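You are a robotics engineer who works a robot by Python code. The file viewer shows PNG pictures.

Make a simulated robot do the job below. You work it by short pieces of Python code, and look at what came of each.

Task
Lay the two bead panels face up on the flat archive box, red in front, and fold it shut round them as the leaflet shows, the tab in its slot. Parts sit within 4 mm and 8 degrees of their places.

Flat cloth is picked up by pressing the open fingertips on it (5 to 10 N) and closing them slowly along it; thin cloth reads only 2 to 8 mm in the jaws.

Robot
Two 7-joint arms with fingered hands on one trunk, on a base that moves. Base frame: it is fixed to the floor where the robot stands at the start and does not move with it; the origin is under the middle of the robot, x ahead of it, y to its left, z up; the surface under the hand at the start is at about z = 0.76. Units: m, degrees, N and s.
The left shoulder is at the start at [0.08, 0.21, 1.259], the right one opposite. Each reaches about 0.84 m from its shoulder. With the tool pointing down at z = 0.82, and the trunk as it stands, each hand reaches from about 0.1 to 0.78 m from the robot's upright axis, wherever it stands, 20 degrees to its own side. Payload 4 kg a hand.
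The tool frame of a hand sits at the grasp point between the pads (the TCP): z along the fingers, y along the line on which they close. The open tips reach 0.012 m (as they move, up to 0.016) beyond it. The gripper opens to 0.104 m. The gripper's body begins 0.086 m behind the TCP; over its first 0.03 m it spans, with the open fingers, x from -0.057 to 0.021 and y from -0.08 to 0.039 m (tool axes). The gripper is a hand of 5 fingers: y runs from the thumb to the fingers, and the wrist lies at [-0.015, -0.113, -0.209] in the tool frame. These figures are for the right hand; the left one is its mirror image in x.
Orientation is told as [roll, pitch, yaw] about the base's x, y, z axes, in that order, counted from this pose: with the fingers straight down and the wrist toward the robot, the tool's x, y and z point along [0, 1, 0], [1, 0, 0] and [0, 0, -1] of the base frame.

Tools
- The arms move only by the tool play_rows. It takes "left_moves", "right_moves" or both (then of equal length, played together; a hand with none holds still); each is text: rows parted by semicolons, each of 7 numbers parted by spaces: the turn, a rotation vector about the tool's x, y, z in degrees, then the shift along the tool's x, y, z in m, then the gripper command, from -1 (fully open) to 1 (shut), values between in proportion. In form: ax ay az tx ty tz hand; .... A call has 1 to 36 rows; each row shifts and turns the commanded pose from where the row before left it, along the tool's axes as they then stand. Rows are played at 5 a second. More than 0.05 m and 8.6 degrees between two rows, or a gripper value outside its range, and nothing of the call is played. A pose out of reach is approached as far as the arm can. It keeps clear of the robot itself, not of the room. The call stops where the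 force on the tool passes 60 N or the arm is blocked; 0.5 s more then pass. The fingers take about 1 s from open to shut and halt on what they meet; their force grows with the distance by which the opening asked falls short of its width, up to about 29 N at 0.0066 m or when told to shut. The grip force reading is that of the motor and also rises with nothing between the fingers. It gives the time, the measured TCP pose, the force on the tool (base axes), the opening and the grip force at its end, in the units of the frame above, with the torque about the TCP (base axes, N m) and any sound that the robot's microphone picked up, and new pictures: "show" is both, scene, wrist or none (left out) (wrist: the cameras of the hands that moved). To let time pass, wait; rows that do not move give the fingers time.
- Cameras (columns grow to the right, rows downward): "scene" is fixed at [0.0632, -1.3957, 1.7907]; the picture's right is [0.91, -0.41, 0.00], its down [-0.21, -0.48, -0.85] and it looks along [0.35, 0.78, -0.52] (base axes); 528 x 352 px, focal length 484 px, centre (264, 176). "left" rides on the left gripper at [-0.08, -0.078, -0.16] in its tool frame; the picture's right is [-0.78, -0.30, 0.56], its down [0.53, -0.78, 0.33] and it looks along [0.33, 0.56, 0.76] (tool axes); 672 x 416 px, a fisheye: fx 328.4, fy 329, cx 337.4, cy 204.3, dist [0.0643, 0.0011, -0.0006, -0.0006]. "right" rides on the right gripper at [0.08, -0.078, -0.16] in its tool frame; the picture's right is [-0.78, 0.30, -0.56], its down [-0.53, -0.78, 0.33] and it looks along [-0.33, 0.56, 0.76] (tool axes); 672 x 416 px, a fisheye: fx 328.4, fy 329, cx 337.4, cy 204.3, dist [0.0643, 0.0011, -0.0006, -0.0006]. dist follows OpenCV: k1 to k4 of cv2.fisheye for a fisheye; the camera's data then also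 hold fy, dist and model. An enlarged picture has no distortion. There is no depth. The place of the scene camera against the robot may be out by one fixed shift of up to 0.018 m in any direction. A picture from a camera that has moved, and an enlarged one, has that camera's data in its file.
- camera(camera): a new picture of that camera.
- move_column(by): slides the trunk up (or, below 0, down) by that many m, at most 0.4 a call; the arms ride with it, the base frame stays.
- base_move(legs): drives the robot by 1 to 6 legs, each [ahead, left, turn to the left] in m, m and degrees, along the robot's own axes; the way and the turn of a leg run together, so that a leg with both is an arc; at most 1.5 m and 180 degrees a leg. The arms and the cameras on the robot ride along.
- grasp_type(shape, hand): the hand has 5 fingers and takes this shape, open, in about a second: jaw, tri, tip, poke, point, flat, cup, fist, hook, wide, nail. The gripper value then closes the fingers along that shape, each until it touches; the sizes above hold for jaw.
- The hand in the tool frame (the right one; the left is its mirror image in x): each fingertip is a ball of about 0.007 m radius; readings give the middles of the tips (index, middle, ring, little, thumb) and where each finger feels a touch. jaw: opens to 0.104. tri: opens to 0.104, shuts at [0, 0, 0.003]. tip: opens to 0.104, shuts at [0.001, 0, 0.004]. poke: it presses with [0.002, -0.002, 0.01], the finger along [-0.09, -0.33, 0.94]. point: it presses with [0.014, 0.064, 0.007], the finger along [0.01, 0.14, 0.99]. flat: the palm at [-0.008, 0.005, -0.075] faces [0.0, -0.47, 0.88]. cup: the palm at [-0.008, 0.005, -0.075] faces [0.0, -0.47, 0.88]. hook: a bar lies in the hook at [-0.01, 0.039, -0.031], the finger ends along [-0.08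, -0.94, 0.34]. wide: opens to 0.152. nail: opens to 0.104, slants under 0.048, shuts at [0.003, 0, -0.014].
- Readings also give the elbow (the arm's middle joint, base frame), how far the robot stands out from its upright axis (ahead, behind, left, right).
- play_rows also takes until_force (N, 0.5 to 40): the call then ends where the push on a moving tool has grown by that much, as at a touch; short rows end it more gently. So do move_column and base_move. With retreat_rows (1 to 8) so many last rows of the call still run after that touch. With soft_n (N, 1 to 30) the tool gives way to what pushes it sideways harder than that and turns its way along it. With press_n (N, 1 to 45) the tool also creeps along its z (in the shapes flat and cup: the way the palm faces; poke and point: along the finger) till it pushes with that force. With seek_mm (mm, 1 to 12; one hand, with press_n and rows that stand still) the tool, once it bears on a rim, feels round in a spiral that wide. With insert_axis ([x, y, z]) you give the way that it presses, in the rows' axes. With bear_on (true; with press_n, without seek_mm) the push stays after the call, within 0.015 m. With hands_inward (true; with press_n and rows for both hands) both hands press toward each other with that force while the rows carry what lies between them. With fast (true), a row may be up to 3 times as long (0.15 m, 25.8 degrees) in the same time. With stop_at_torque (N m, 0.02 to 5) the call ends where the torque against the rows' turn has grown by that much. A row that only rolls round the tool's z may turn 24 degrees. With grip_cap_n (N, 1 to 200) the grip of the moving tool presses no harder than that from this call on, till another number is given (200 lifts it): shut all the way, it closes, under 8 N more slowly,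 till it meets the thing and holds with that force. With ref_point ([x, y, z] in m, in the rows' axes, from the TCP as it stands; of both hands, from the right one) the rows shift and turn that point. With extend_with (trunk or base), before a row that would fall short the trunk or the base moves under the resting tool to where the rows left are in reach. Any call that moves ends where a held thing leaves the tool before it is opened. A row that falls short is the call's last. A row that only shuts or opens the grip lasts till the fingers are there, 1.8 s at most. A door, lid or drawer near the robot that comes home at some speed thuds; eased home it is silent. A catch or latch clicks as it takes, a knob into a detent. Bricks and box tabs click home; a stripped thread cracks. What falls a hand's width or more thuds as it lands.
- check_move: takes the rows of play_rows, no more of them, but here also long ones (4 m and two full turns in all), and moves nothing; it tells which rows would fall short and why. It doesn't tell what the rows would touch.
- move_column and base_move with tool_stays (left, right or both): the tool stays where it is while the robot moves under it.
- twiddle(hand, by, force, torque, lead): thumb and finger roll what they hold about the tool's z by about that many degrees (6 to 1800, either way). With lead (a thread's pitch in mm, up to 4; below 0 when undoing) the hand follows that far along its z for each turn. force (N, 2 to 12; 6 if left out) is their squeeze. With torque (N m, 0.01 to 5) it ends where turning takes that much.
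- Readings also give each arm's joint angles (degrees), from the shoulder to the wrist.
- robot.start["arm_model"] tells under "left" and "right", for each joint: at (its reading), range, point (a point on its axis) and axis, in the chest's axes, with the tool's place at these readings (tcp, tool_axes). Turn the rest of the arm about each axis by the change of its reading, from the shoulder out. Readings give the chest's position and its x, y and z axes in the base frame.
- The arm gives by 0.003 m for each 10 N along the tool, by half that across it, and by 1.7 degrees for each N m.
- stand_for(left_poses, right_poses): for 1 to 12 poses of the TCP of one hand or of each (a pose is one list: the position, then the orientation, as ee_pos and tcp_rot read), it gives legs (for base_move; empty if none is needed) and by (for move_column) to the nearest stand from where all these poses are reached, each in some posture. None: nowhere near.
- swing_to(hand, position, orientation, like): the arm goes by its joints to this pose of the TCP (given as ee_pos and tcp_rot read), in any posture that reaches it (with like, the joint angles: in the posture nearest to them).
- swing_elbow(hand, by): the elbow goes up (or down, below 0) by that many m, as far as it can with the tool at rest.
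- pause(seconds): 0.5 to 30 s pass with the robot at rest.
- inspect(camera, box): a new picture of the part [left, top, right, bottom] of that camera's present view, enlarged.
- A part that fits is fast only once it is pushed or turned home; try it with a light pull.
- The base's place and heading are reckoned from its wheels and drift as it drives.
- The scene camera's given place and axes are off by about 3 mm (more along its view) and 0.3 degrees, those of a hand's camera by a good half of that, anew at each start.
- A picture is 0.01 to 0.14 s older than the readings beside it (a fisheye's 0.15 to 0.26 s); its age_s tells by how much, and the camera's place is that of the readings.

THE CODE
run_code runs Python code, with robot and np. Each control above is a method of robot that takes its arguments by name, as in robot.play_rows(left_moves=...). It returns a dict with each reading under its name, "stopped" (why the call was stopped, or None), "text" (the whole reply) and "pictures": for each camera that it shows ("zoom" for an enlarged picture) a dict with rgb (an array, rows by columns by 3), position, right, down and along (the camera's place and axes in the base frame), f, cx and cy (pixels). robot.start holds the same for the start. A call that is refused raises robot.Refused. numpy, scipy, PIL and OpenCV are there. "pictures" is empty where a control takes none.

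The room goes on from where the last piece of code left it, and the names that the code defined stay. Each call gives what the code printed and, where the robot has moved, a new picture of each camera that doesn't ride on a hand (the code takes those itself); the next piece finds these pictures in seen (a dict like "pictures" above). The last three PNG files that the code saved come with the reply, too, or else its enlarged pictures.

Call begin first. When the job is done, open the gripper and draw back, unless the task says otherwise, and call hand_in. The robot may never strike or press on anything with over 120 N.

Request:
begin()

```text
The code runs in /workdir/runs/start0.
t: 0.0
left_ee_pos: [0.4426, 0.2052, 1.0507]
left_tcp_rot: [0.1, 0.1, 0.1]
left_wrist_force: [-0.2, 0.3, -0.1]
left_moment: [0.01, 0.04, 0.01]
left_width: 0.1037
left_grasp_force: 0.0
left_shape: jaw
left_fingertips: [[-0.0062, 0.0579, 0.0039], [0.0111, 0.0584, 0.0038], [0.0282, 0.0606, 0.0005], [0.0432, 0.057, -0.0194], [-0.0005, -0.0586, 0.0015]]
left_joint angles: [15.3, 29.7, -14.5, 124.0, 8.0, -115.3, 5.7]
left_elbow: [0.2049, 0.2489, 0.9891]
right_ee_pos: [0.4599, -0.1862, 1.0097]
right_tcp_rot: [0.0, 0.1, -0.1]
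right_wrist_force: [0.5, 0.5, -0.1]
right_moment: [0.0, -0.02, -0.03]
right_width: 0.1034
right_grasp_force: 0.0
right_shape: jaw
right_fingertips: [[0.0065, 0.0584, 0.0035], [-0.0106, 0.0587, 0.0046], [-0.0276, 0.059, 0.0], [-0.0432, 0.0563, -0.0195], [0.0004, -0.0588, 0.0027]]
right_joint angles: [3.1, 22.0, -5.8, 119.5, 0.4, -104.4, 3.2]
right_elbow: [0.1743, -0.2141, 0.971]
trunk travel left (down, up): [-0.634, 0.206]
robot x, y, heading: [0.0003, -0.0002, 0.0]
stands out: [0.537, 0.27, 0.301, 0.278]
chest position: [0.0027, -0.0004, 1.2586]
chest axes: [[1.0, 0.0, -0.0022], [0.0, 1.0, -0.0001], [0.0022, 0.0001, 1.0]]
at 0 s; pictures: scene
```

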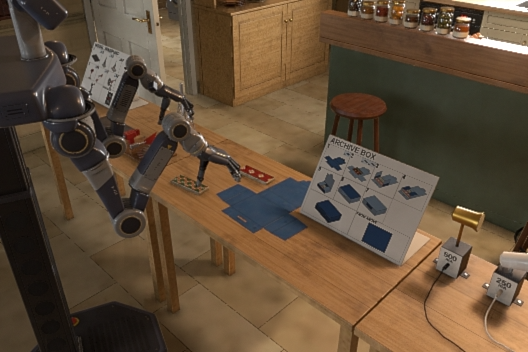

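```python
from PIL import Image
def save(p,name,scale=1):
    im=Image.fromarray(p['rgb'])
    if scale!=1: im=im.resize((int(im.width*scale),int(im.height*scale)),Image.LANCZOS)
    im.save(name)
r=robot.inspect(camera='scene',box=[295,125,445,275]); save(r['pictures']['zoom'],'a.png'); print(r['text'], r['pictures']['zoom']['rgb'].shape)
r=robot.inspect(camera='scene',box=[160,140,320,250]); save(r['pictures']['zoom'],'b.png')
r=robot.camera(camera='right'); save(r['pictures']['right'],'c.png')
print({k:v for k,v in r['pictures']['right'].items() if k!='rgb'})
print(robot.start.keys()); print(robot.start['arm_model'])
```

```text
2.35 times; it has an f, cx and cy of its own (352, 528, 3)
{'position': array([ 0.3829, -0.1057,  1.1703]), 'right': array([ 0.2969, -0.7757,  0.5569]), 'down': array([-0.7776, -0.5348, -0.3305]), 'along': array([ 0.5542, -0.335 , -0.762 ]), 'f': 328.4, 'cx': 337.4, 'cy': 204.3, 'fy': 329.0, 'dist': array([ 0.0643,  0.0011, -0.0006, -0.0006]), 'model': 'fisheye', 'age_s': 0.172}
dict_keys(['stopped', 'text', 't', 'left_ee_pos', 'left_tcp_rot', 'left_wrist_force', 'left_moment', 'left_width', 'left_grasp_force', 'left_shape', 'left_fingertips', 'left_joint angles', 'left_elbow', 'right_ee_pos', 'right_tcp_rot', 'right_wrist_force', 'right_moment', 'right_width', 'right_grasp_force', 'right_shape', 'right_fingertips', 'right_joint angles', 'right_elbow', 'trunk travel left (down, up)', 'robot x, y, heading', 'stands out', 'chest position', 'chest axes', 'pictures', 'arm_model'])
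{'left': {'at': [15.28, 29.7, -14.49, 124.02, 8.04, -115.34, 5.68], 'range': [[-107.0, 107.0], [-66.0, 124.0], [-147.0, 147.0], [2.0, 147.0], [-164.0, 164.0], [-115.0, 115.0], [-172.0, 172.0]], 'point': [[0.0771, 0.2098, 0.0703], [0.0772, 0.2098, 0.0003], [0.1204, 0.2216, -0.0778], [0.2037, 0.2495, -0.2696], [0.2299, 0.2389, -0.1757], [0.3233, 0.2207, 0.0047], [0.3656, 0.2207, -0.051]], 'axis': [[-0.0022, -0.0001, 1.0], [0.2635, -0.9646, 0.0005], [-0.4799, -0.1307, 0.8676], [0.0458, -0.9912, -0.124], [-0.4578, 0.0895, -0.8845], [-0.0788, -0.9951, -0.0599], [-0.6045, -0.0001, 0.7966]], 'slides': [False, False, False, False, False, False, False], 'tcp': [0.4374, 0.2057, -0.2041], 'tool_axes': [[-0.0001, 1.0, 0.0001], [1.0, 0.0001, 0.0033], [0.0033, 0.0001, -1.0]]}, 'right': {'at': [3.11, 21.96, -5.84, 119.54, 0.36, -104.37, 3.24], 'range': [[-107.0, 107.0], [-66.0, 124.0], [-147.0, 147.0], [2.0, 147.0], [-164.0, 164.0], [-115.0, 115.0], [-172.0, 172.0]], 'point': [[0.0771, -0.2102, 0.0702], [0.0772, -0.2102, 0.0002], [0.111, -0.212, -0.0832], [0.1714, -0.2172, -0.2852], [0.2153, -0.2121, -0.1977], [0.3418, -0.201, -0.0381], [0.3841, -0.201, -0.0938]], 'axis': [[0.0022, 0.0001, -1.0], [-0.0543, -0.9985, -0.0002], [0.3755, -0.0202, -0.9266], [0.0401, -0.9985, 0.038], [0.6204, 0.0547, 0.7824], [0.0451, -0.9984, 0.0341], [0.6045, 0.0001, -0.7966]], 'slides': [False, False, False, False, False, False, False], 'tcp': [0.456, -0.1859, -0.2469], 'tool_axes': [[0.0, 1.0, 0.0001], [1.0, 0.0, 0.0033], [0.0033, 0.0001, -1.0]]}}
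at 0 s; pictures: a.png, b.png, c.png
```

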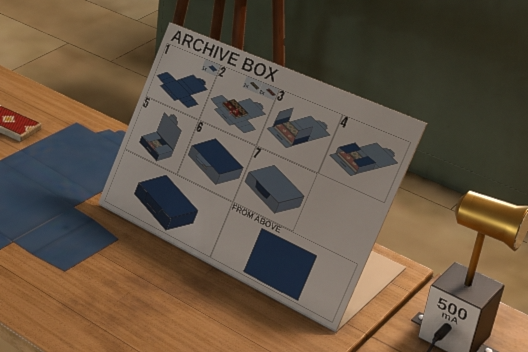

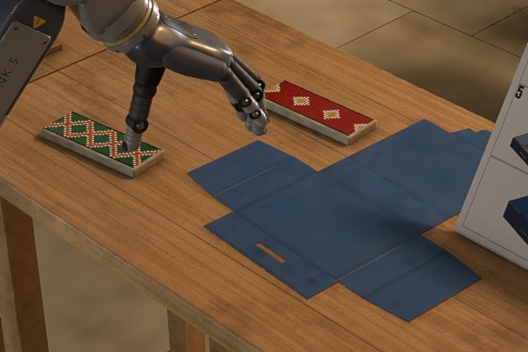

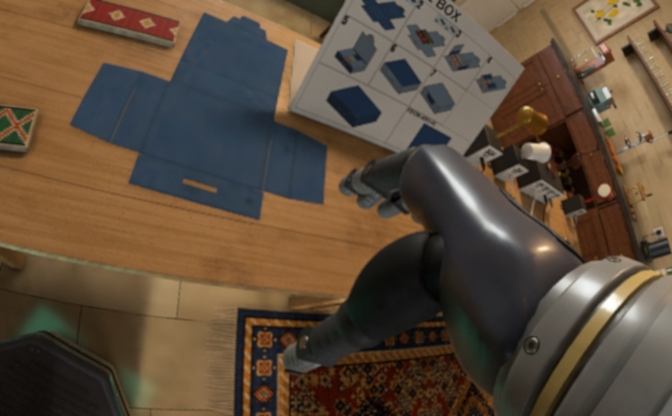

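```python
r=robot.inspect(camera='scene',box=[318,140,384,184]); save(r['pictures']['zoom'],'a.png',2)
r=robot.inspect(camera='scene',box=[362,160,428,204]); save(r['pictures']['zoom'],'b.png',2)
r=robot.inspect(camera='scene',box=[305,168,395,228]); save(r['pictures']['zoom'],'c.png',2)
```

```text
at 0 s; pictures: a.png, b.png, c.png
```

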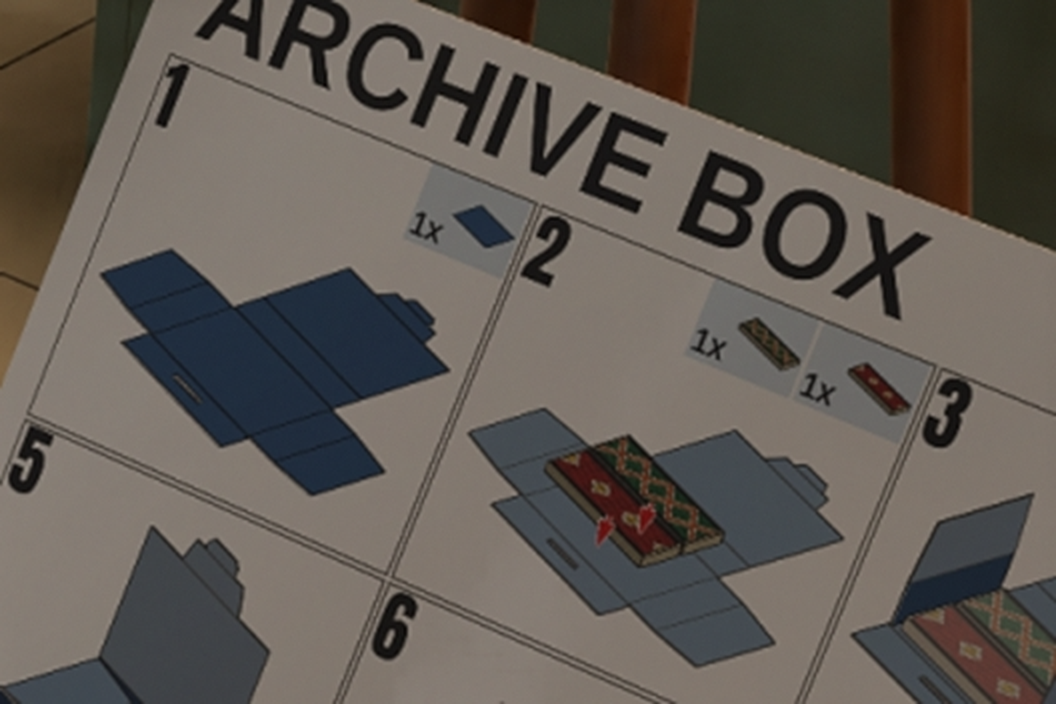

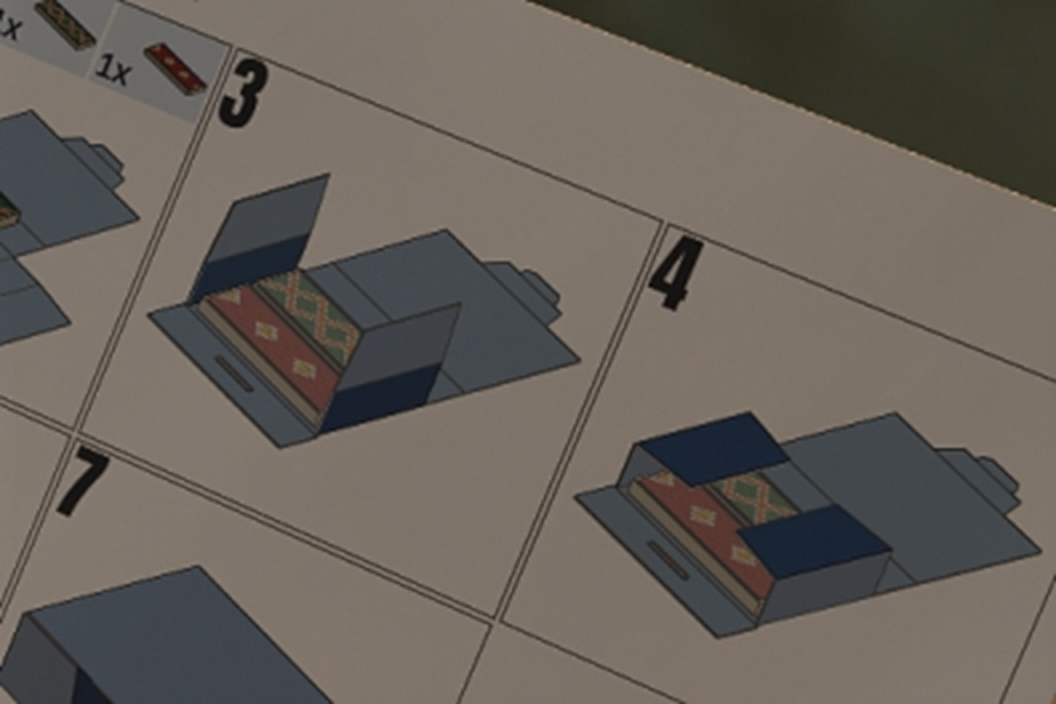

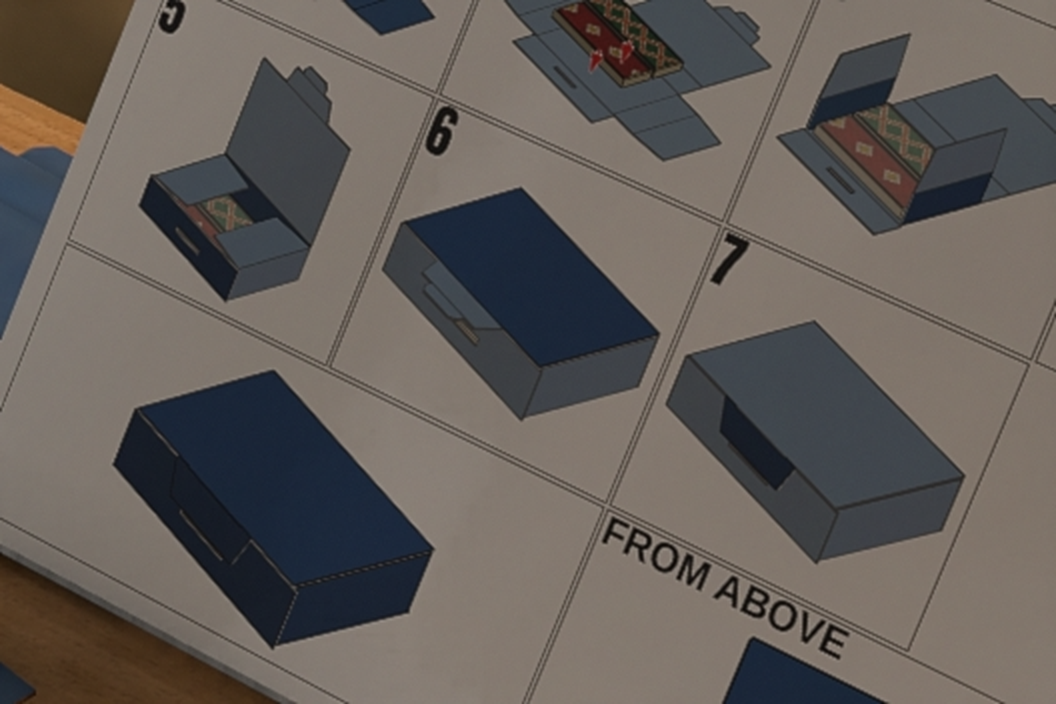

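```python
r=robot.inspect(camera='scene',box=[333,178,387,214]); save(r['pictures']['zoom'],'a.png',2)
r=robot.inspect(camera='scene',box=[305,194,359,230]); save(r['pictures']['zoom'],'b.png',2)
r=robot.camera(camera='left'); save(r['pictures']['left'],'c.png',1.5)
print({k:v for k,v in r['pictures']['left'].items() if k!='rgb'})
print({k:v for k,v in robot.start['pictures']['scene'].items() if k!='rgb'})
```

```text
{'position': array([0.3654, 0.1262, 1.213 ]), 'right': array([-0.2974, -0.7762, -0.5559]), 'down': array([-0.7771,  0.535 , -0.3314]), 'along': array([ 0.5547,  0.3334, -0.7624]), 'f': 328.4, 'cx': 337.4, 'cy': 204.3, 'fy': 329.0, 'dist': array([ 0.0643,  0.0011, -0.0006, -0.0006]), 'model': 'fisheye', 'age_s': 0.233}
{'position': array([ 0.0632, -1.3957,  1.7907]), 'right': array([ 0.9139, -0.4059,  0.    ]), 'down': array([-0.2114, -0.4761, -0.8536]), 'along': array([ 0.3464,  0.7802, -0.5209]), 'f': 483.6, 'cx': 264.0, 'cy': 176.0, 'age_s': 0.071}
at 0 s; pictures: a.png, b.png, c.png
```

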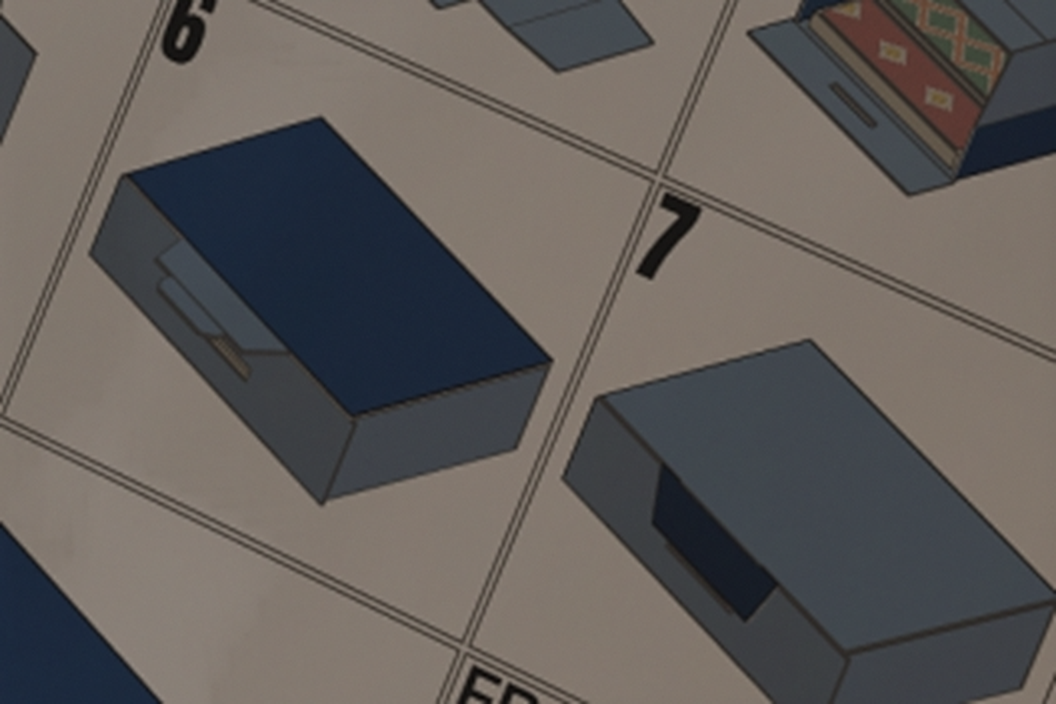

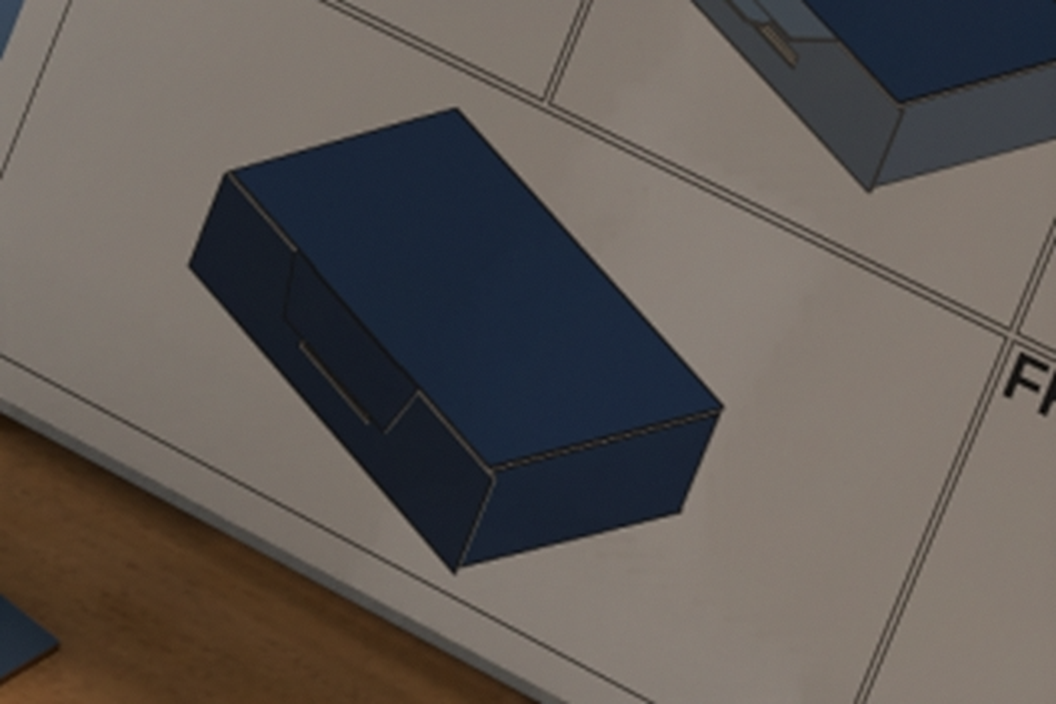

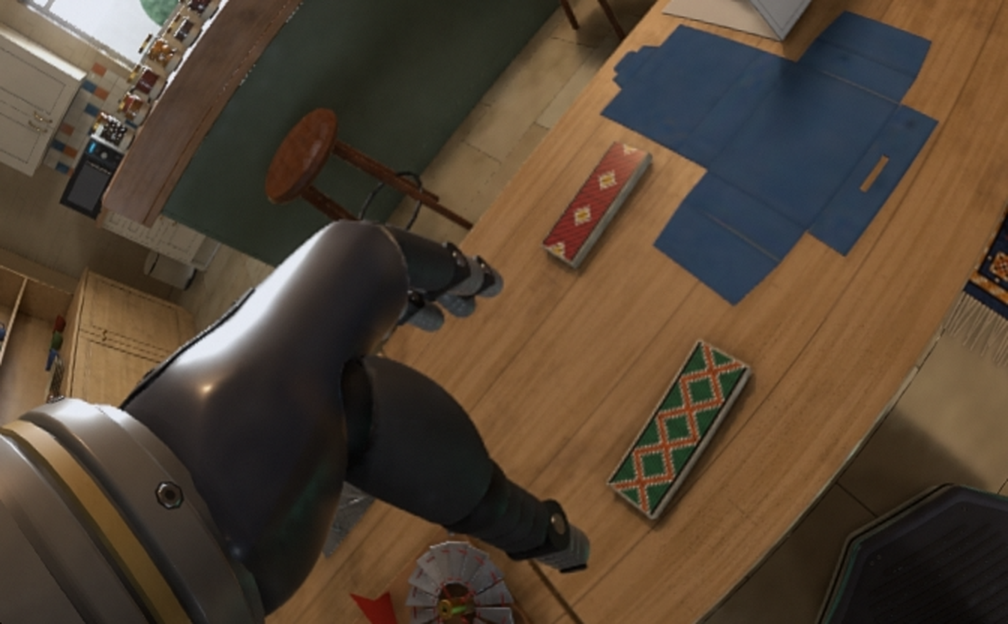

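```python
import cv2, time
from scipy.spatial.transform import Rotation as Rot
from PIL import ImageDraw
np.set_printoptions(precision=4,suppress=True,linewidth=160)
def proj(p,P):
    P=np.asarray(P,float); d=P-p['position']
    x=d@p['right']; y=d@p['down']; z=d@p['along']
    if p.get('model')=='fisheye':
        r=np.hypot(x,y); th=np.arctan2(r,z); k=p['dist']
        thd=th*(1+k[0]*th**2+k[1]*th**4+k[2]*th**6+k[3]*th**8)
        s=thd/np.maximum(r,1e-9)
        return np.stack([p['f']*x*s+p['cx'],p.get('fy',p['f'])*y*s+p['cy']],-1)
    z=np.where(z>1e-6,z,1e-6)
    return np.stack([p['f']*x/z+p['cx'],p.get('fy',p['f'])*y/z+p['cy']],-1)
def ray(p,uv):
    u=(uv[0]-p['cx'])/p['f']; v=(uv[1]-p['cy'])/p.get('fy',p['f'])
    if p.get('model')=='fisheye':
        thd=np.hypot(u,v); k=p['dist']; th=thd
        for _ in range(20): th=thd/(1+k[0]*th**2+k[1]*th**4+k[2]*th**6+k[3]*th**8)
        s=np.sin(th)/max(thd,1e-9)
        d=u*s*p['right']+v*s*p['down']+np.cos(th)*p['along']
    else: d=u*p['right']+v*p['down']+p['along']
    return d/np.linalg.norm(d)
def onz(p,uv,z):
    d=ray(p,uv); return p['position']+d*(z-p['position'][2])/d[2]
def tri(obs):
    A=np.zeros((3,3)); b=np.zeros(3)
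    for p,uv in obs:
        d=ray(p,uv); M=np.eye(3)-np.outer(d,d); A+=M; b+=M@p['position']
    X=np.linalg.solve(A,b)
    return X,[round(float(np.linalg.norm(np.cross(X-p['position'],ray(p,uv)))),4) for p,uv in obs]
def ortho(p,x0,x1,y0,y1,z,res=0.0005,grid=0.02,name=None,gain=1.0):
    # up = +x, left = +y
    xs=np.arange(x1,x0,-res); ys=np.arange(y1,y0,-res)
    X,Y=np.meshgrid(xs,ys,indexing='ij')
    uv=proj(p,np.stack([X,Y,np.full_like(X,z)],-1)).astype(np.float32)
    im=cv2.remap(p['rgb'],uv[...,0]-0.5*HALF,uv[...,1]-0.5*HALF,cv2.INTER_CUBIC)
    im=np.clip(im.astype(float)*gain,0,255).astype(np.uint8)
    I=Image.fromarray(im); 
    if grid:
        D=ImageDraw.Draw(I,'RGBA')
        for x in np.arange(np.ceil(x0/grid)*grid,x1,grid):
            v=(x1-x)/res; D.line([(0,v),(I.width,v)],fill=(255,255,255,45)); D.text((2,v-10),'%.3f'%x,fill=(255,255,0,255))
        for y in np.arange(np.ceil(y0/grid)*grid,y1,grid):
            u=(y1-y)/res; D.line([(u,0),(u,I.height)],fill=(255,255,255,45)); D.text((u+2,2),'%.2f'%y,fill=(255,255,0,255))
    if name: I.save(name)
    return I
HALF=1
pL=robot.camera(camera='left')['pictures']['left']; pR=robot.camera(camera='right')['pictures']['right']; pS=robot.camera(camera='scene')['pictures']['scene']
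ortho(pL,0.35,0.85,-0.3,0.35,0.76,res=0.0006,grid=0.05,name='a.png',gain=1.3)
ortho(pR,0.35,0.85,-0.3,0.35,0.76,res=0.0006,grid=0.05,name='b.png',gain=1.3)
z=robot.inspect(camera='scene',box=[150,130,330,250])['pictures']['zoom']
ortho(z,0.35,0.85,-0.3,0.35,0.76,res=0.0006,grid=0.05,name='c.png',gain=1.3)
```

```text
at 0 s; pictures: a.png, b.png, c.png
```

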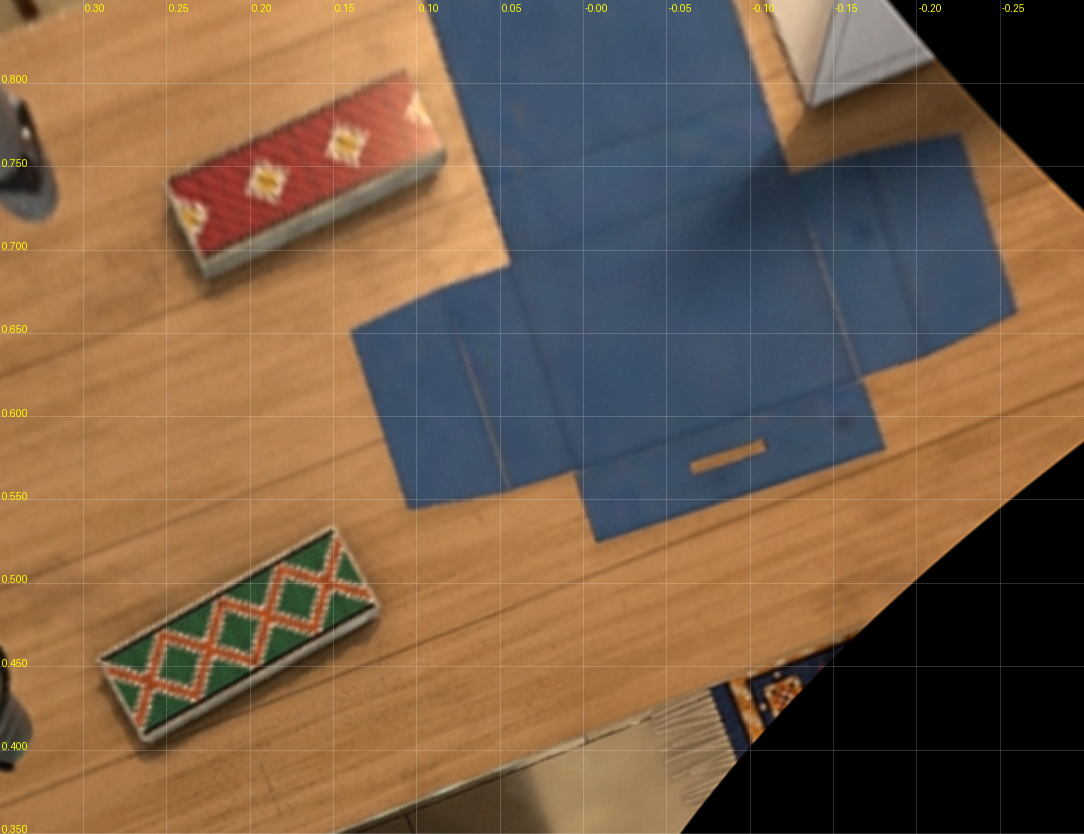

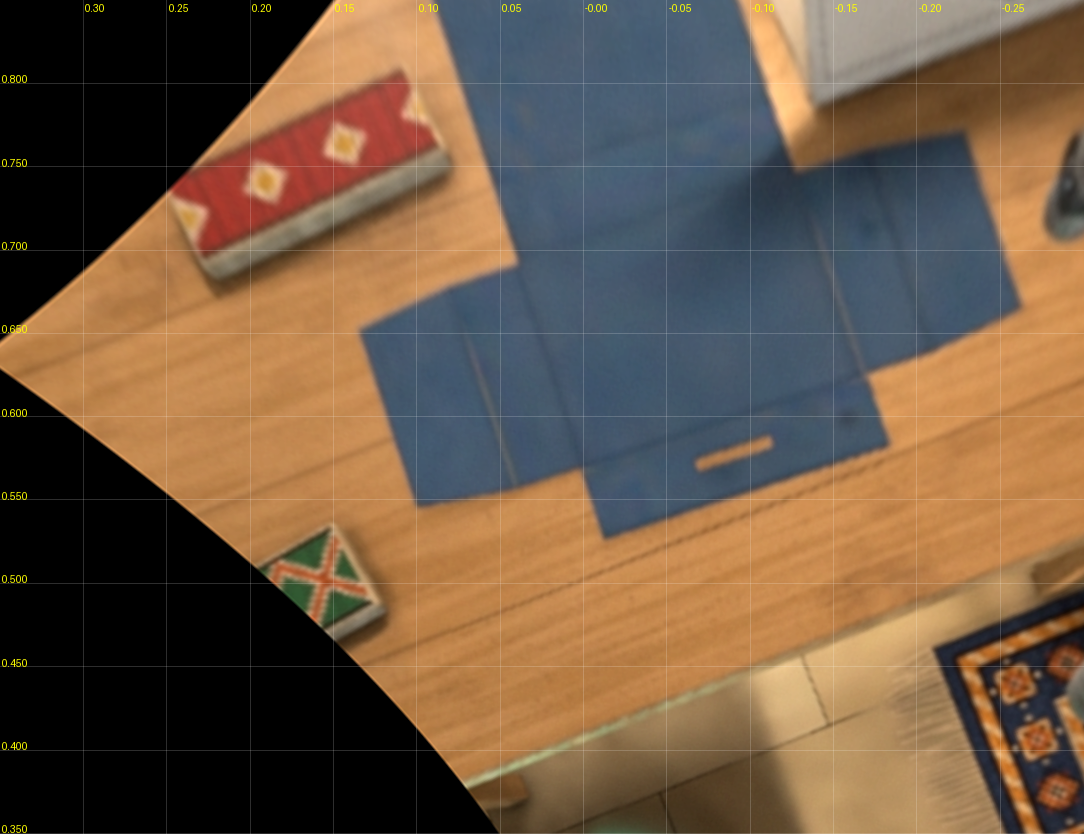

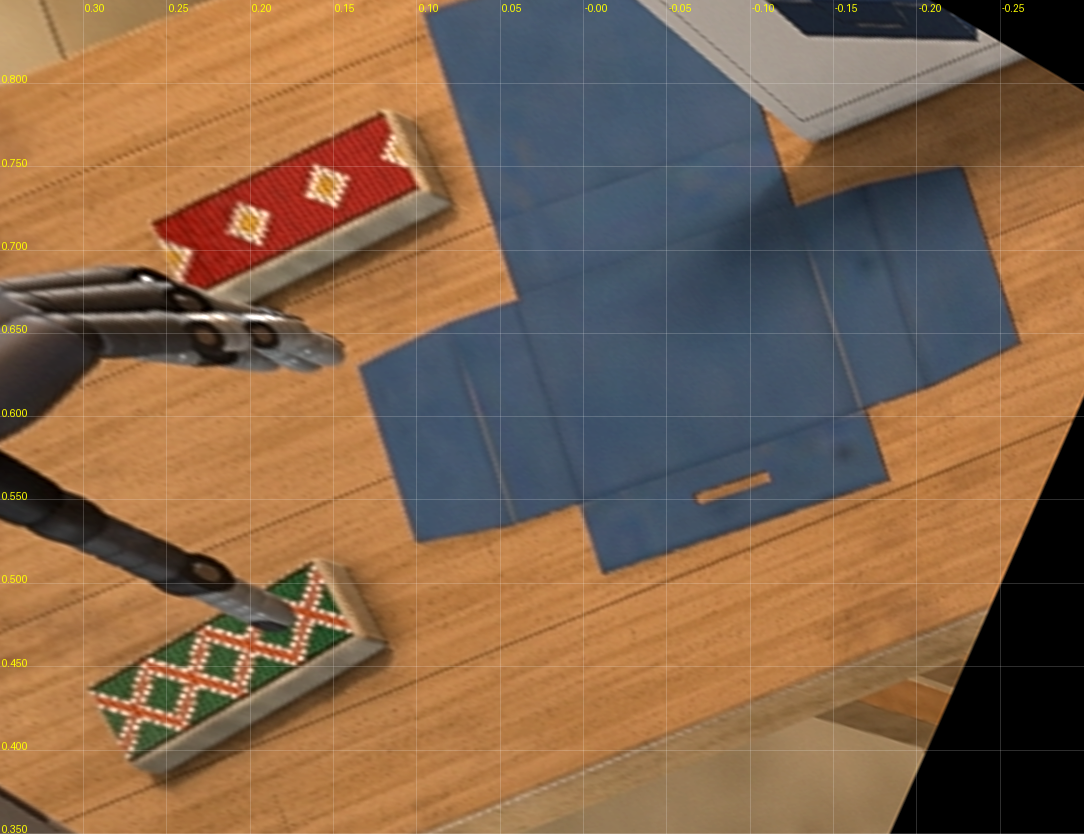

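```python
def zoom_at(cam,P,half,name=None,scale=1.5,pic=None):
    p=pic if pic is not None else robot.camera(camera=cam)['pictures'][cam]
    uv=proj(p,P); H,W=p['rgb'].shape[:2]
    d=np.linalg.norm(np.asarray(P)-p['position']); h=half/d*p['f']; w=h*W/H
    l=min(max(uv[0]-w,0),W-2*w); t=min(max(uv[1]-h,0),H-2*h)
    box=[int(max(l,0)),int(max(t,0)),int(min(l+2*w,W)),int(min(t+2*h,H))]
    z=robot.inspect(camera=cam,box=box)['pictures']['zoom']
    if name: save(z,name,scale)
    return z
z1=zoom_at('right',[0.93,0.02,0.76],0.07,'a.png',pic=pR)
z2=zoom_at('right',[0.58,-0.08,0.76],0.08,'b.png',pic=pR)
z3=zoom_at('scene',[0.60,-0.1,0.76],0.12,'c.png',2,pic=pS)
print({k:v for k,v in z1.items() if k!='rgb'},z1['rgb'].shape)
for uv in [(174,311),(158,299),(217,266),(229,273),(70,218),(160,322),(100,295),(125,350)]: print(uv,onz(pS,uv,0))
```

```text
{'position': array([ 0.3829, -0.1057,  1.1703]), 'right': array([ 0.2969, -0.7757,  0.5569]), 'down': array([-0.7776, -0.5348, -0.3305]), 'along': array([ 0.5542, -0.335 , -0.762 ]), 'f': 1690.0, 'cx': 841.7, 'cy': 1330.3, 'age_s': 0.172} (672, 672, 3)
(174, 311) [0.3399 0.3093 0.    ]
(158, 299) [0.2872 0.4194 0.    ]
(217, 266) [0.6381 0.5301 0.    ]
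(229, 273) [ 0.6786  0.4518 -0.    ]
(70, 218) [-0.0529  1.3178  0.    ]
(160, 322) [0.2611 0.2689 0.    ]
(100, 295) [0.0251 0.5659 0.    ]
(125, 350) [0.0798 0.1734 0.    ]
at 0 s; pictures: a.png, b.png, c.png
```

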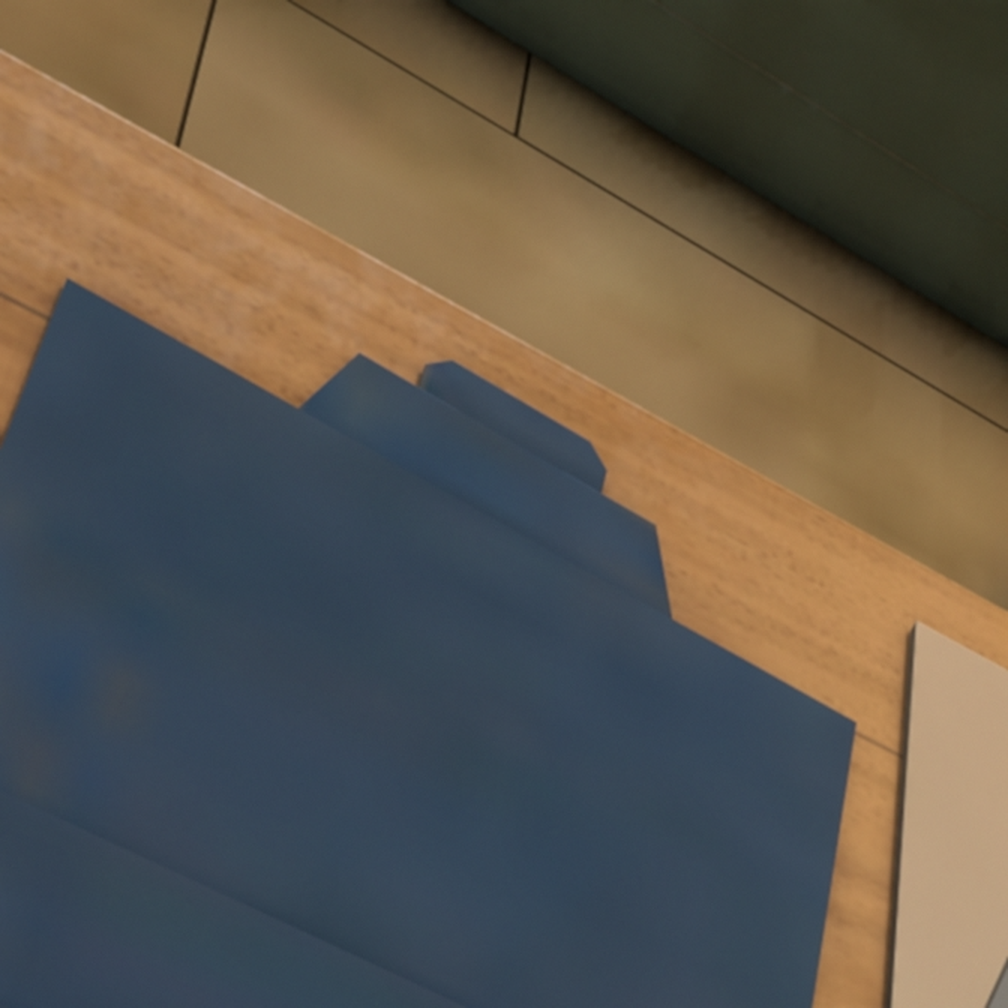

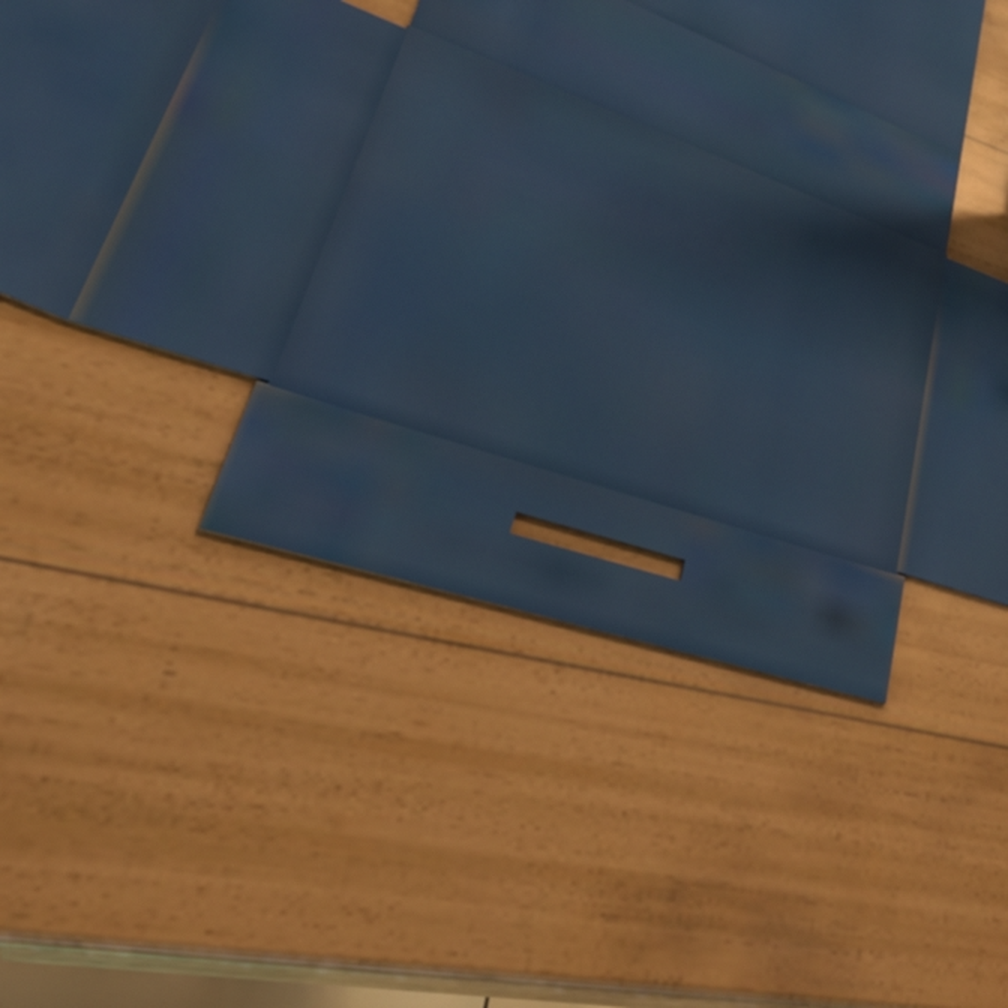

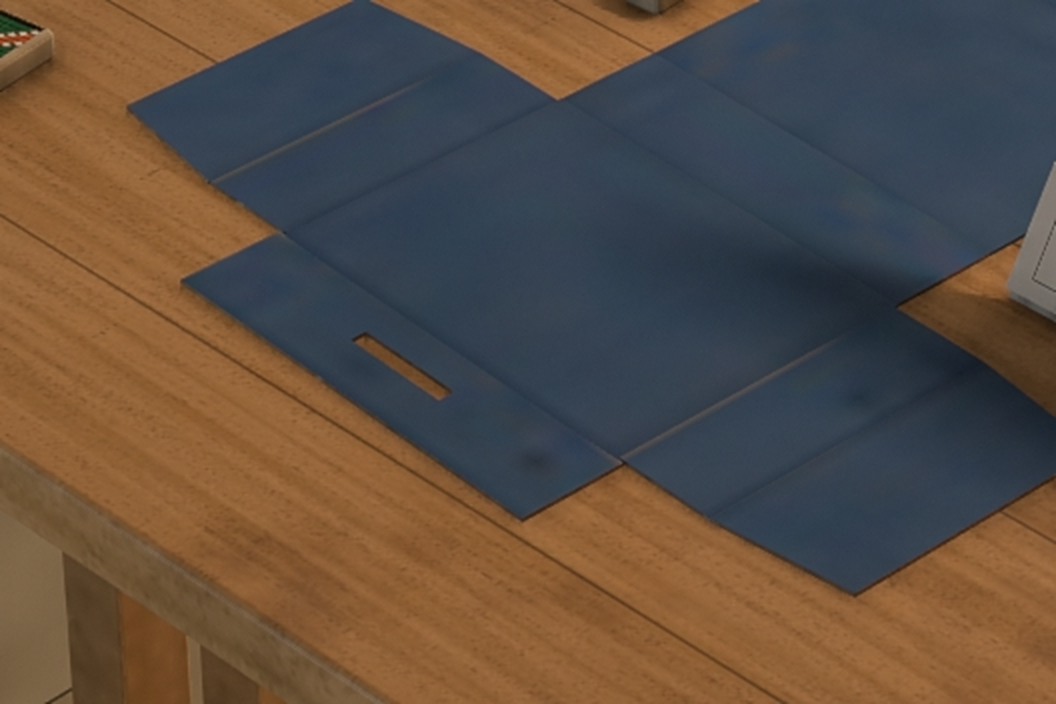

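```python
R0=np.array([[0,1,0],[1,0,0],[0,0,-1]],float).T
def rpy2R(r): return Rot.from_euler('xyz',r,degrees=True).as_matrix()@R0
def R2rpy(R): return Rot.from_matrix(R@R0.T).as_euler('xyz',degrees=True)
S=dict(robot.start)
G={'left':-1.0,'right':-1.0}
def upd(r):
    global S
    if 'left_ee_pos' in r or 'right_ee_pos' in r:
        S={**S,**r}
    return r
def pose(h): return np.array(S[h+'_ee_pos'],float), rpy2R(S[h+'_tcp_rot'])
def brief(r=None,hs=('left','right')):
    r=r or S
    for h in hs:
        print(h,'p',r[h+'_ee_pos'],'rot',r[h+'_tcp_rot'],'F',r[h+'_wrist_force'],'M',r[h+'_moment'],'w',r[h+'_width'],'g',r[h+'_grasp_force'])
    if r.get('stopped'): print('STOPPED:',r['stopped'])
def nsteps(a,b,dp,da):
    return max(1,int(np.ceil(max(np.linalg.norm(b[0]-a[0])/dp, np.degrees(Rot.from_matrix(a[1].T@b[1]).magnitude())/da)-1e-9)))
def interp(a,b,n):
    rv=Rot.from_matrix(a[1].T@b[1]).as_rotvec()
    return [(a[0]+(b[0]-a[0])*i/n, a[1]@Rot.from_rotvec(rv*i/n).as_matrix(), b[2] if len(b)>2 else None) for i in range(1,n+1)]
def torows(start,ps):
    out=[]; p,R=start[0],start[1]
    for q,Q,g in ps:
        rv=np.degrees(Rot.from_matrix(R.T@Q).as_rotvec()); t=R.T@(q-p)
        out.append('%.4f %.4f %.4f %.5f %.5f %.5f %.4f'%(*rv,*t,g)); p,R=q,Q
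    return out
def plan(wl=None,wr=None,dp=0.03,da=7):
    # waypoints (p,R,g); lists of equal length if both
    W={'left':wl,'right':wr}; W={h:w for h,w in W.items() if w}
    cur={h:pose(h) for h in W}; ps={h:[] for h in W}; g=dict(G)
    for i in range(len(list(W.values())[0])):
        tg={}
        for h in W:
            w=W[h][i]
            p=cur[h][0] if w[0] is None else np.array(w[0],float)
            R=cur[h][1] if len(w)<2 or w[1] is None else w[1]
            if len(w)>2 and w[2] is not None: g[h]=w[2]
            tg[h]=(p,R,g[h])
        n=max(nsteps(cur[h],tg[h],dp,da) for h in W)
        for h in W: ps[h]+=interp(cur[h],tg[h],n); cur[h]=tg[h]
    return {h:torows(pose(h),ps[h]) for h in W},g
def play(wl=None,wr=None,dp=0.03,da=7,quiet=False,**kw):
    rows,g=plan(wl,wr,dp,da); n=len(list(rows.values())[0])
    for i in range(0,n,36):
        r=upd(robot.play_rows(**{h+'_moves':'; '.join(rows[h][i:i+36]) for h in rows},**kw))
        if r['stopped']: break
    G.update(g)
    if not quiet: brief(r,list(rows))
    return r
def go(h,p=None,R=None,g=None,**kw):
    return play(**{'wl' if h=='left' else 'wr':[(p,R,g)]},**kw)
def path(h,w,**kw):
    return play(**{'wl' if h=='left' else 'wr':w},**kw)
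r=play([([0.40,0.21,1.05],R0)],[([0.38,-0.19,1.05],R0)])
print(r['text'])
r=upd(robot.base_move(legs=[[0.05,-0.22,0],[0,0,18.5]]))
print(r['text'])
```

```text
left p [0.3995, 0.2094, 1.0517] rot [0.1, 0.1, 0.1] F [0.1, -0.9, -0.2] M [-0.01, -0.02, -0.05] w 0.1037 g 0.0
right p [0.3793, -0.1895, 1.052] rot [0.2, -0.2, -0.1] F [-0.3, 0.8, 0.7] M [-0.01, -0.02, -0.01] w 0.1039 g 0.1
t: 2.6
left_ee_pos: [0.3995, 0.2094, 1.0517]
left_tcp_rot: [0.1, 0.1, 0.1]
left_wrist_force: [0.1, -0.9, -0.2]
left_moment: [-0.01, -0.02, -0.05]
left_width: 0.1037
left_grasp_force: 0.0
left_shape: jaw
left_fingertips: [[-0.0062, 0.0579, 0.0039], [0.0111, 0.0584, 0.0038], [0.0282, 0.0606, 0.0005], [0.0432, 0.057, -0.0194], [-0.0005, -0.0586, 0.0015]]
left_joint angles: [44.6, 32.8, -45.0, 132.6, 22.8, -115.5, 20.8]
left_elbow: [0.1771, 0.326, 1.0004]
right_ee_pos: [0.3793, -0.1895, 1.052]
right_tcp_rot: [0.2, -0.2, -0.1]
right_wrist_force: [-0.3, 0.8, 0.7]
right_moment: [-0.01, -0.02, -0.01]
right_width: 0.1039
right_grasp_force: 0.1
right_shape: jaw
right_fingertips: [[0.0065, 0.0584, 0.0035], [-0.0106, 0.0587, 0.0046], [-0.0276, 0.059, 0.0], [-0.0432, 0.0563, -0.0195], [0.0004, -0.0588, 0.0027]]
right_joint angles: [50.2, 38.2, -58.1, 137.0, 26.7, -115.4, 33.8]
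right_elbow: [0.1813, -0.3592, 1.0156]
left joints allow a turn about the tool's z of: [230.0, -10.0]
right joints allow a turn about the tool's z of: [0.0, -240.0]
trunk travel left (down, up): [-0.634, 0.206]
robot x, y, heading: [0.0003, -0.0002, 0.0]
stands out: [0.475, 0.27, 0.39, 0.423]
chest position: [0.0023, -0.0007, 1.2587]
chest axes: [[1.0, 0.0, -0.0019], [0.0, 1.0, 0.0001], [0.0019, -0.0001, 1.0]]
t: 5.5
left_ee_pos: [0.3653, 0.0955, 1.0506]
left_tcp_rot: [0.0, 0.1, 17.8]
left_wrist_force: [-0.2, 0.6, -0.6]
left_moment: [0.0, 0.0, 0.02]
left_width: 0.1037
left_grasp_force: 0.1
left_shape: jaw
left_fingertips: [[-0.0062, 0.0579, 0.0039], [0.0111, 0.0584, 0.0038], [0.0282, 0.0606, 0.0005], [0.0432, 0.057, -0.0194], [-0.0005, -0.0586, 0.0015]]
left_joint angles: [44.6, 32.8, -45.0, 132.6, 22.9, -115.4, 20.9]
left_elbow: [0.1173, 0.1377, 0.9973]
right_ee_pos: [0.468, -0.2895, 1.0513]
right_tcp_rot: [-0.1, -0.1, 17.8]
right_wrist_force: [0.2, 0.6, -1.1]
right_moment: [-0.03, 0.0, 0.02]
right_width: 0.1039
right_grasp_force: 0.1
right_shape: jaw
right_fingertips: [[0.0065, 0.0584, 0.0035], [-0.0106, 0.0587, 0.0046], [-0.0276, 0.059, 0.0], [-0.0432, 0.0563, -0.0195], [0.0004, -0.0588, 0.0027]]
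right_joint angles: [50.0, 38.4, -58.1, 136.9, 26.7, -115.8, 33.9]
right_elbow: [0.3316, -0.5115, 1.0191]
trunk travel left (down, up): [-0.634, 0.206]
robot x, y, heading: [0.0474, -0.2247, 17.7]
stands out: [0.475, 0.27, 0.39, 0.424]
chest position: [0.0506, -0.2271, 1.2586]
chest axes: [[0.952, 0.306, -0.0019], [-0.306, 0.952, 0.0005], [0.002, 0.0001, 1.0]]
at 6 s; pictures: scene
```

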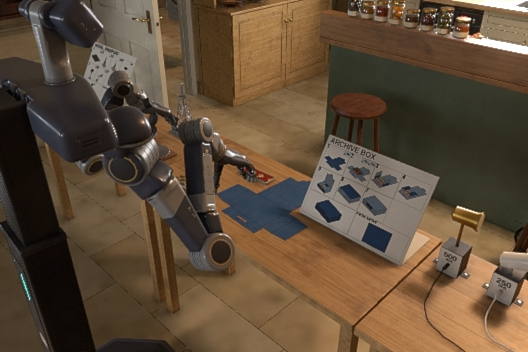

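```python
r=upd(robot.base_move(legs=[[0.12,-0.02,0.6]]))
print(r['robot x, y, heading'],r['stopped']); brief()
pL=robot.camera(camera='left')['pictures']['left']; pR=robot.camera(camera='right')['pictures']['right']
save(pL,'a.png',1.5); save(pR,'b.png',1.5)
```

```text
[0.1776, -0.2049, 18.5] None
left p [0.486, 0.119, 1.0512] rot [0.1, 0.2, 18.3] F [-0.4, -0.2, 0.5] M [-0.02, 0.0, -0.02] w 0.1037 g 0.0
right p [0.5932, -0.2653, 1.0506] rot [-0.1, 0.0, 18.4] F [-0.2, -0.3, 0.1] M [0.03, 0.05, -0.02] w 0.1039 g 0.0
at 7 s; pictures: scene, a.png, b.png
```

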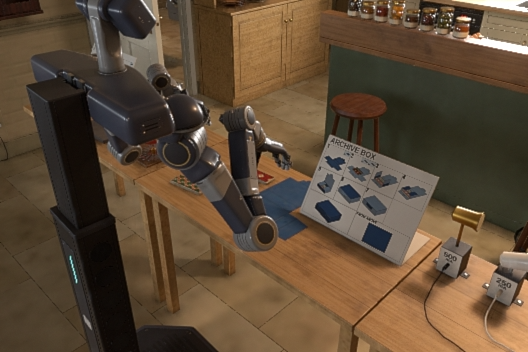

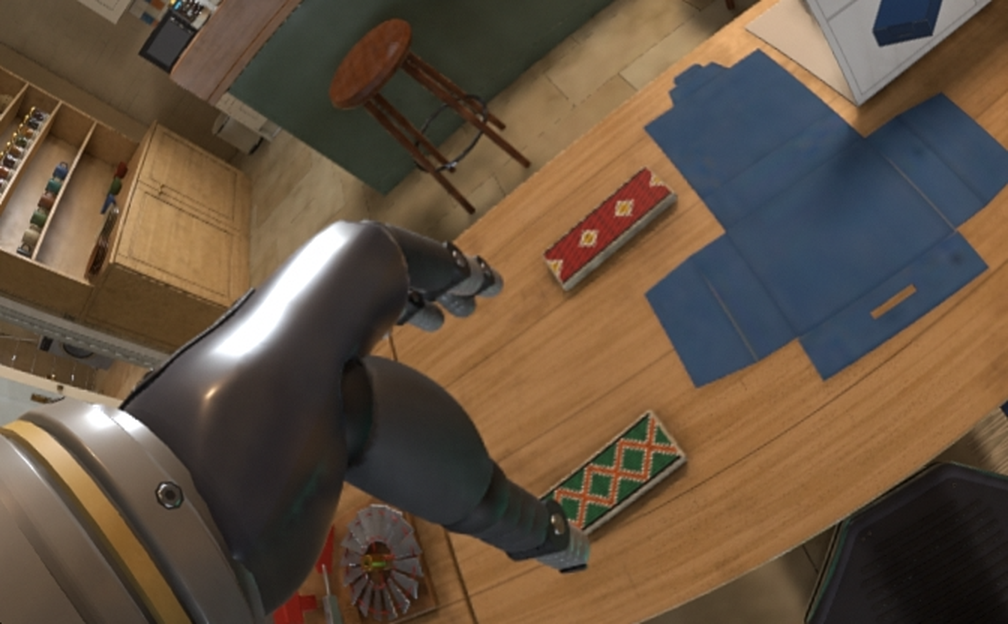

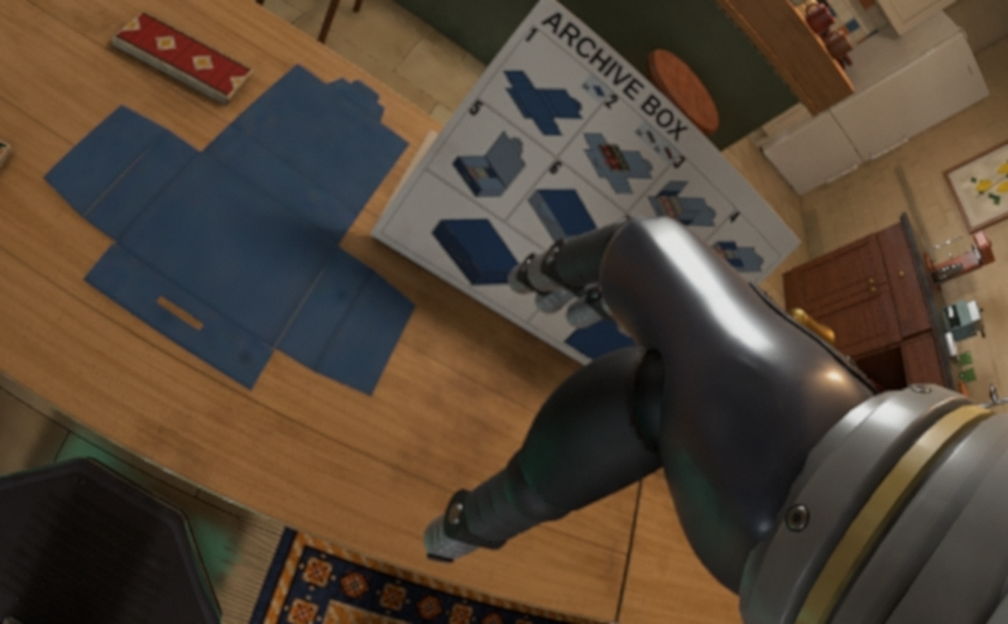

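```python
WO=np.array([0.657,-0.06,0.0]); WR=Rot.from_euler('z',18.5,degrees=True).as_matrix()
def toW(p): return WR.T@(np.asarray(p,float)-WO)
def toB(p): return WR@np.asarray(p,float)+WO
def pose(h): return toW(S[h+'_ee_pos']), WR.T@rpy2R(S[h+'_tcp_rot'])
def picW(p):
    q=dict(p); q['position']=toW(p['position'])
    for k in ('right','down','along'): q[k]=WR.T@np.asarray(p[k])
    return q
def force(h): return WR.T@np.array(S[h+'_wrist_force'])
def tips(h):
    p,R=pose(h); return p+np.array(S[h+'_fingertips'])@R.T
def brief(r=None,hs=('left','right')):
    for h in hs:
        p,R=pose(h)
        print(h,'p',p.round(4),'rpy',R2rpy(R).round(1),'F',force(h).round(1),'M',(WR.T@np.array(S[h+'_moment'])).round(2),'w',S[h+'_width'],'g',S[h+'_grasp_force'],'J',S[h+'_joint angles'])
    if r is not None:
        for l in r['text'].split('\n'):
            k=l.split(':')[0]
            if not any(k.endswith(s) for s in ('_ee_pos','_tcp_rot','_wrist_force','_moment','_width','_grasp_force','_shape','_fingertips','_joint angles','_elbow')) and not k.startswith(('trunk travel','robot x','stands out','chest','left joints allow','right joints allow')) and k!='t': print('   >',l)
def cam(c,name=None,scale=1.5):
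    p=picW(robot.camera(camera=c)['pictures'][c])
    if name: save(p,name,scale)
    return p
def zoom_at(c,P,half,name=None,scale=1.5,pic=None):
    p=pic if pic is not None else cam(c)
    uv=proj(p,P); H,W=p['rgb'].shape[:2]
    d=np.linalg.norm(np.asarray(P)-p['position']); h=min(half/d*p['f'],H/2); w=h if c!='scene' else h*1.5
    l=min(max(uv[0]-w,0),W-2*w); t=min(max(uv[1]-h,0),H-2*h)
    box=[int(max(l,0)),int(max(t,0)),int(min(l+2*w,W)),int(min(t+2*h,H))]
    z=picW(robot.inspect(camera=c,box=box)['pictures']['zoom'])
    if name: save(z,name,scale)
    return z
pL=cam('left'); pR=cam('right')
zL=zoom_at('left',[0.05,0.0,0.76],0.22,pic=pL); zR=zoom_at('right',[0.05,0.0,0.76],0.24,pic=pR)
ortho(zL,-0.14,0.31,-0.22,0.22,0.76,res=0.00045,grid=0.02,name='a.png',gain=1.4)
ortho(zR,-0.14,0.31,-0.22,0.22,0.76,res=0.00045,grid=0.02,name='b.png',gain=1.4)
brief(); print(toW([0.1776,-0.2049,0]))
```

```text
left p [-0.1054  0.224   1.0512] rpy [ 0.1  0.2 -0.2] F [-0.4 -0.1  0.5] M [-0.02  0.01 -0.02] w 0.1037 g 0.0 J [44.6, 32.9, -45.0, 132.5, 22.8, -115.4, 20.9]
right p [-0.1256 -0.1744  1.0506] rpy [-0.1  0.  -0.1] F [-0.3 -0.2  0.1] M [ 0.04  0.04 -0.02] w 0.1039 g 0.0 J [50.0, 38.4, -58.1, 136.8, 26.7, -115.7, 33.9]
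[-0.5006  0.0147  0.    ]
at 7 s; pictures: a.png, b.png
```

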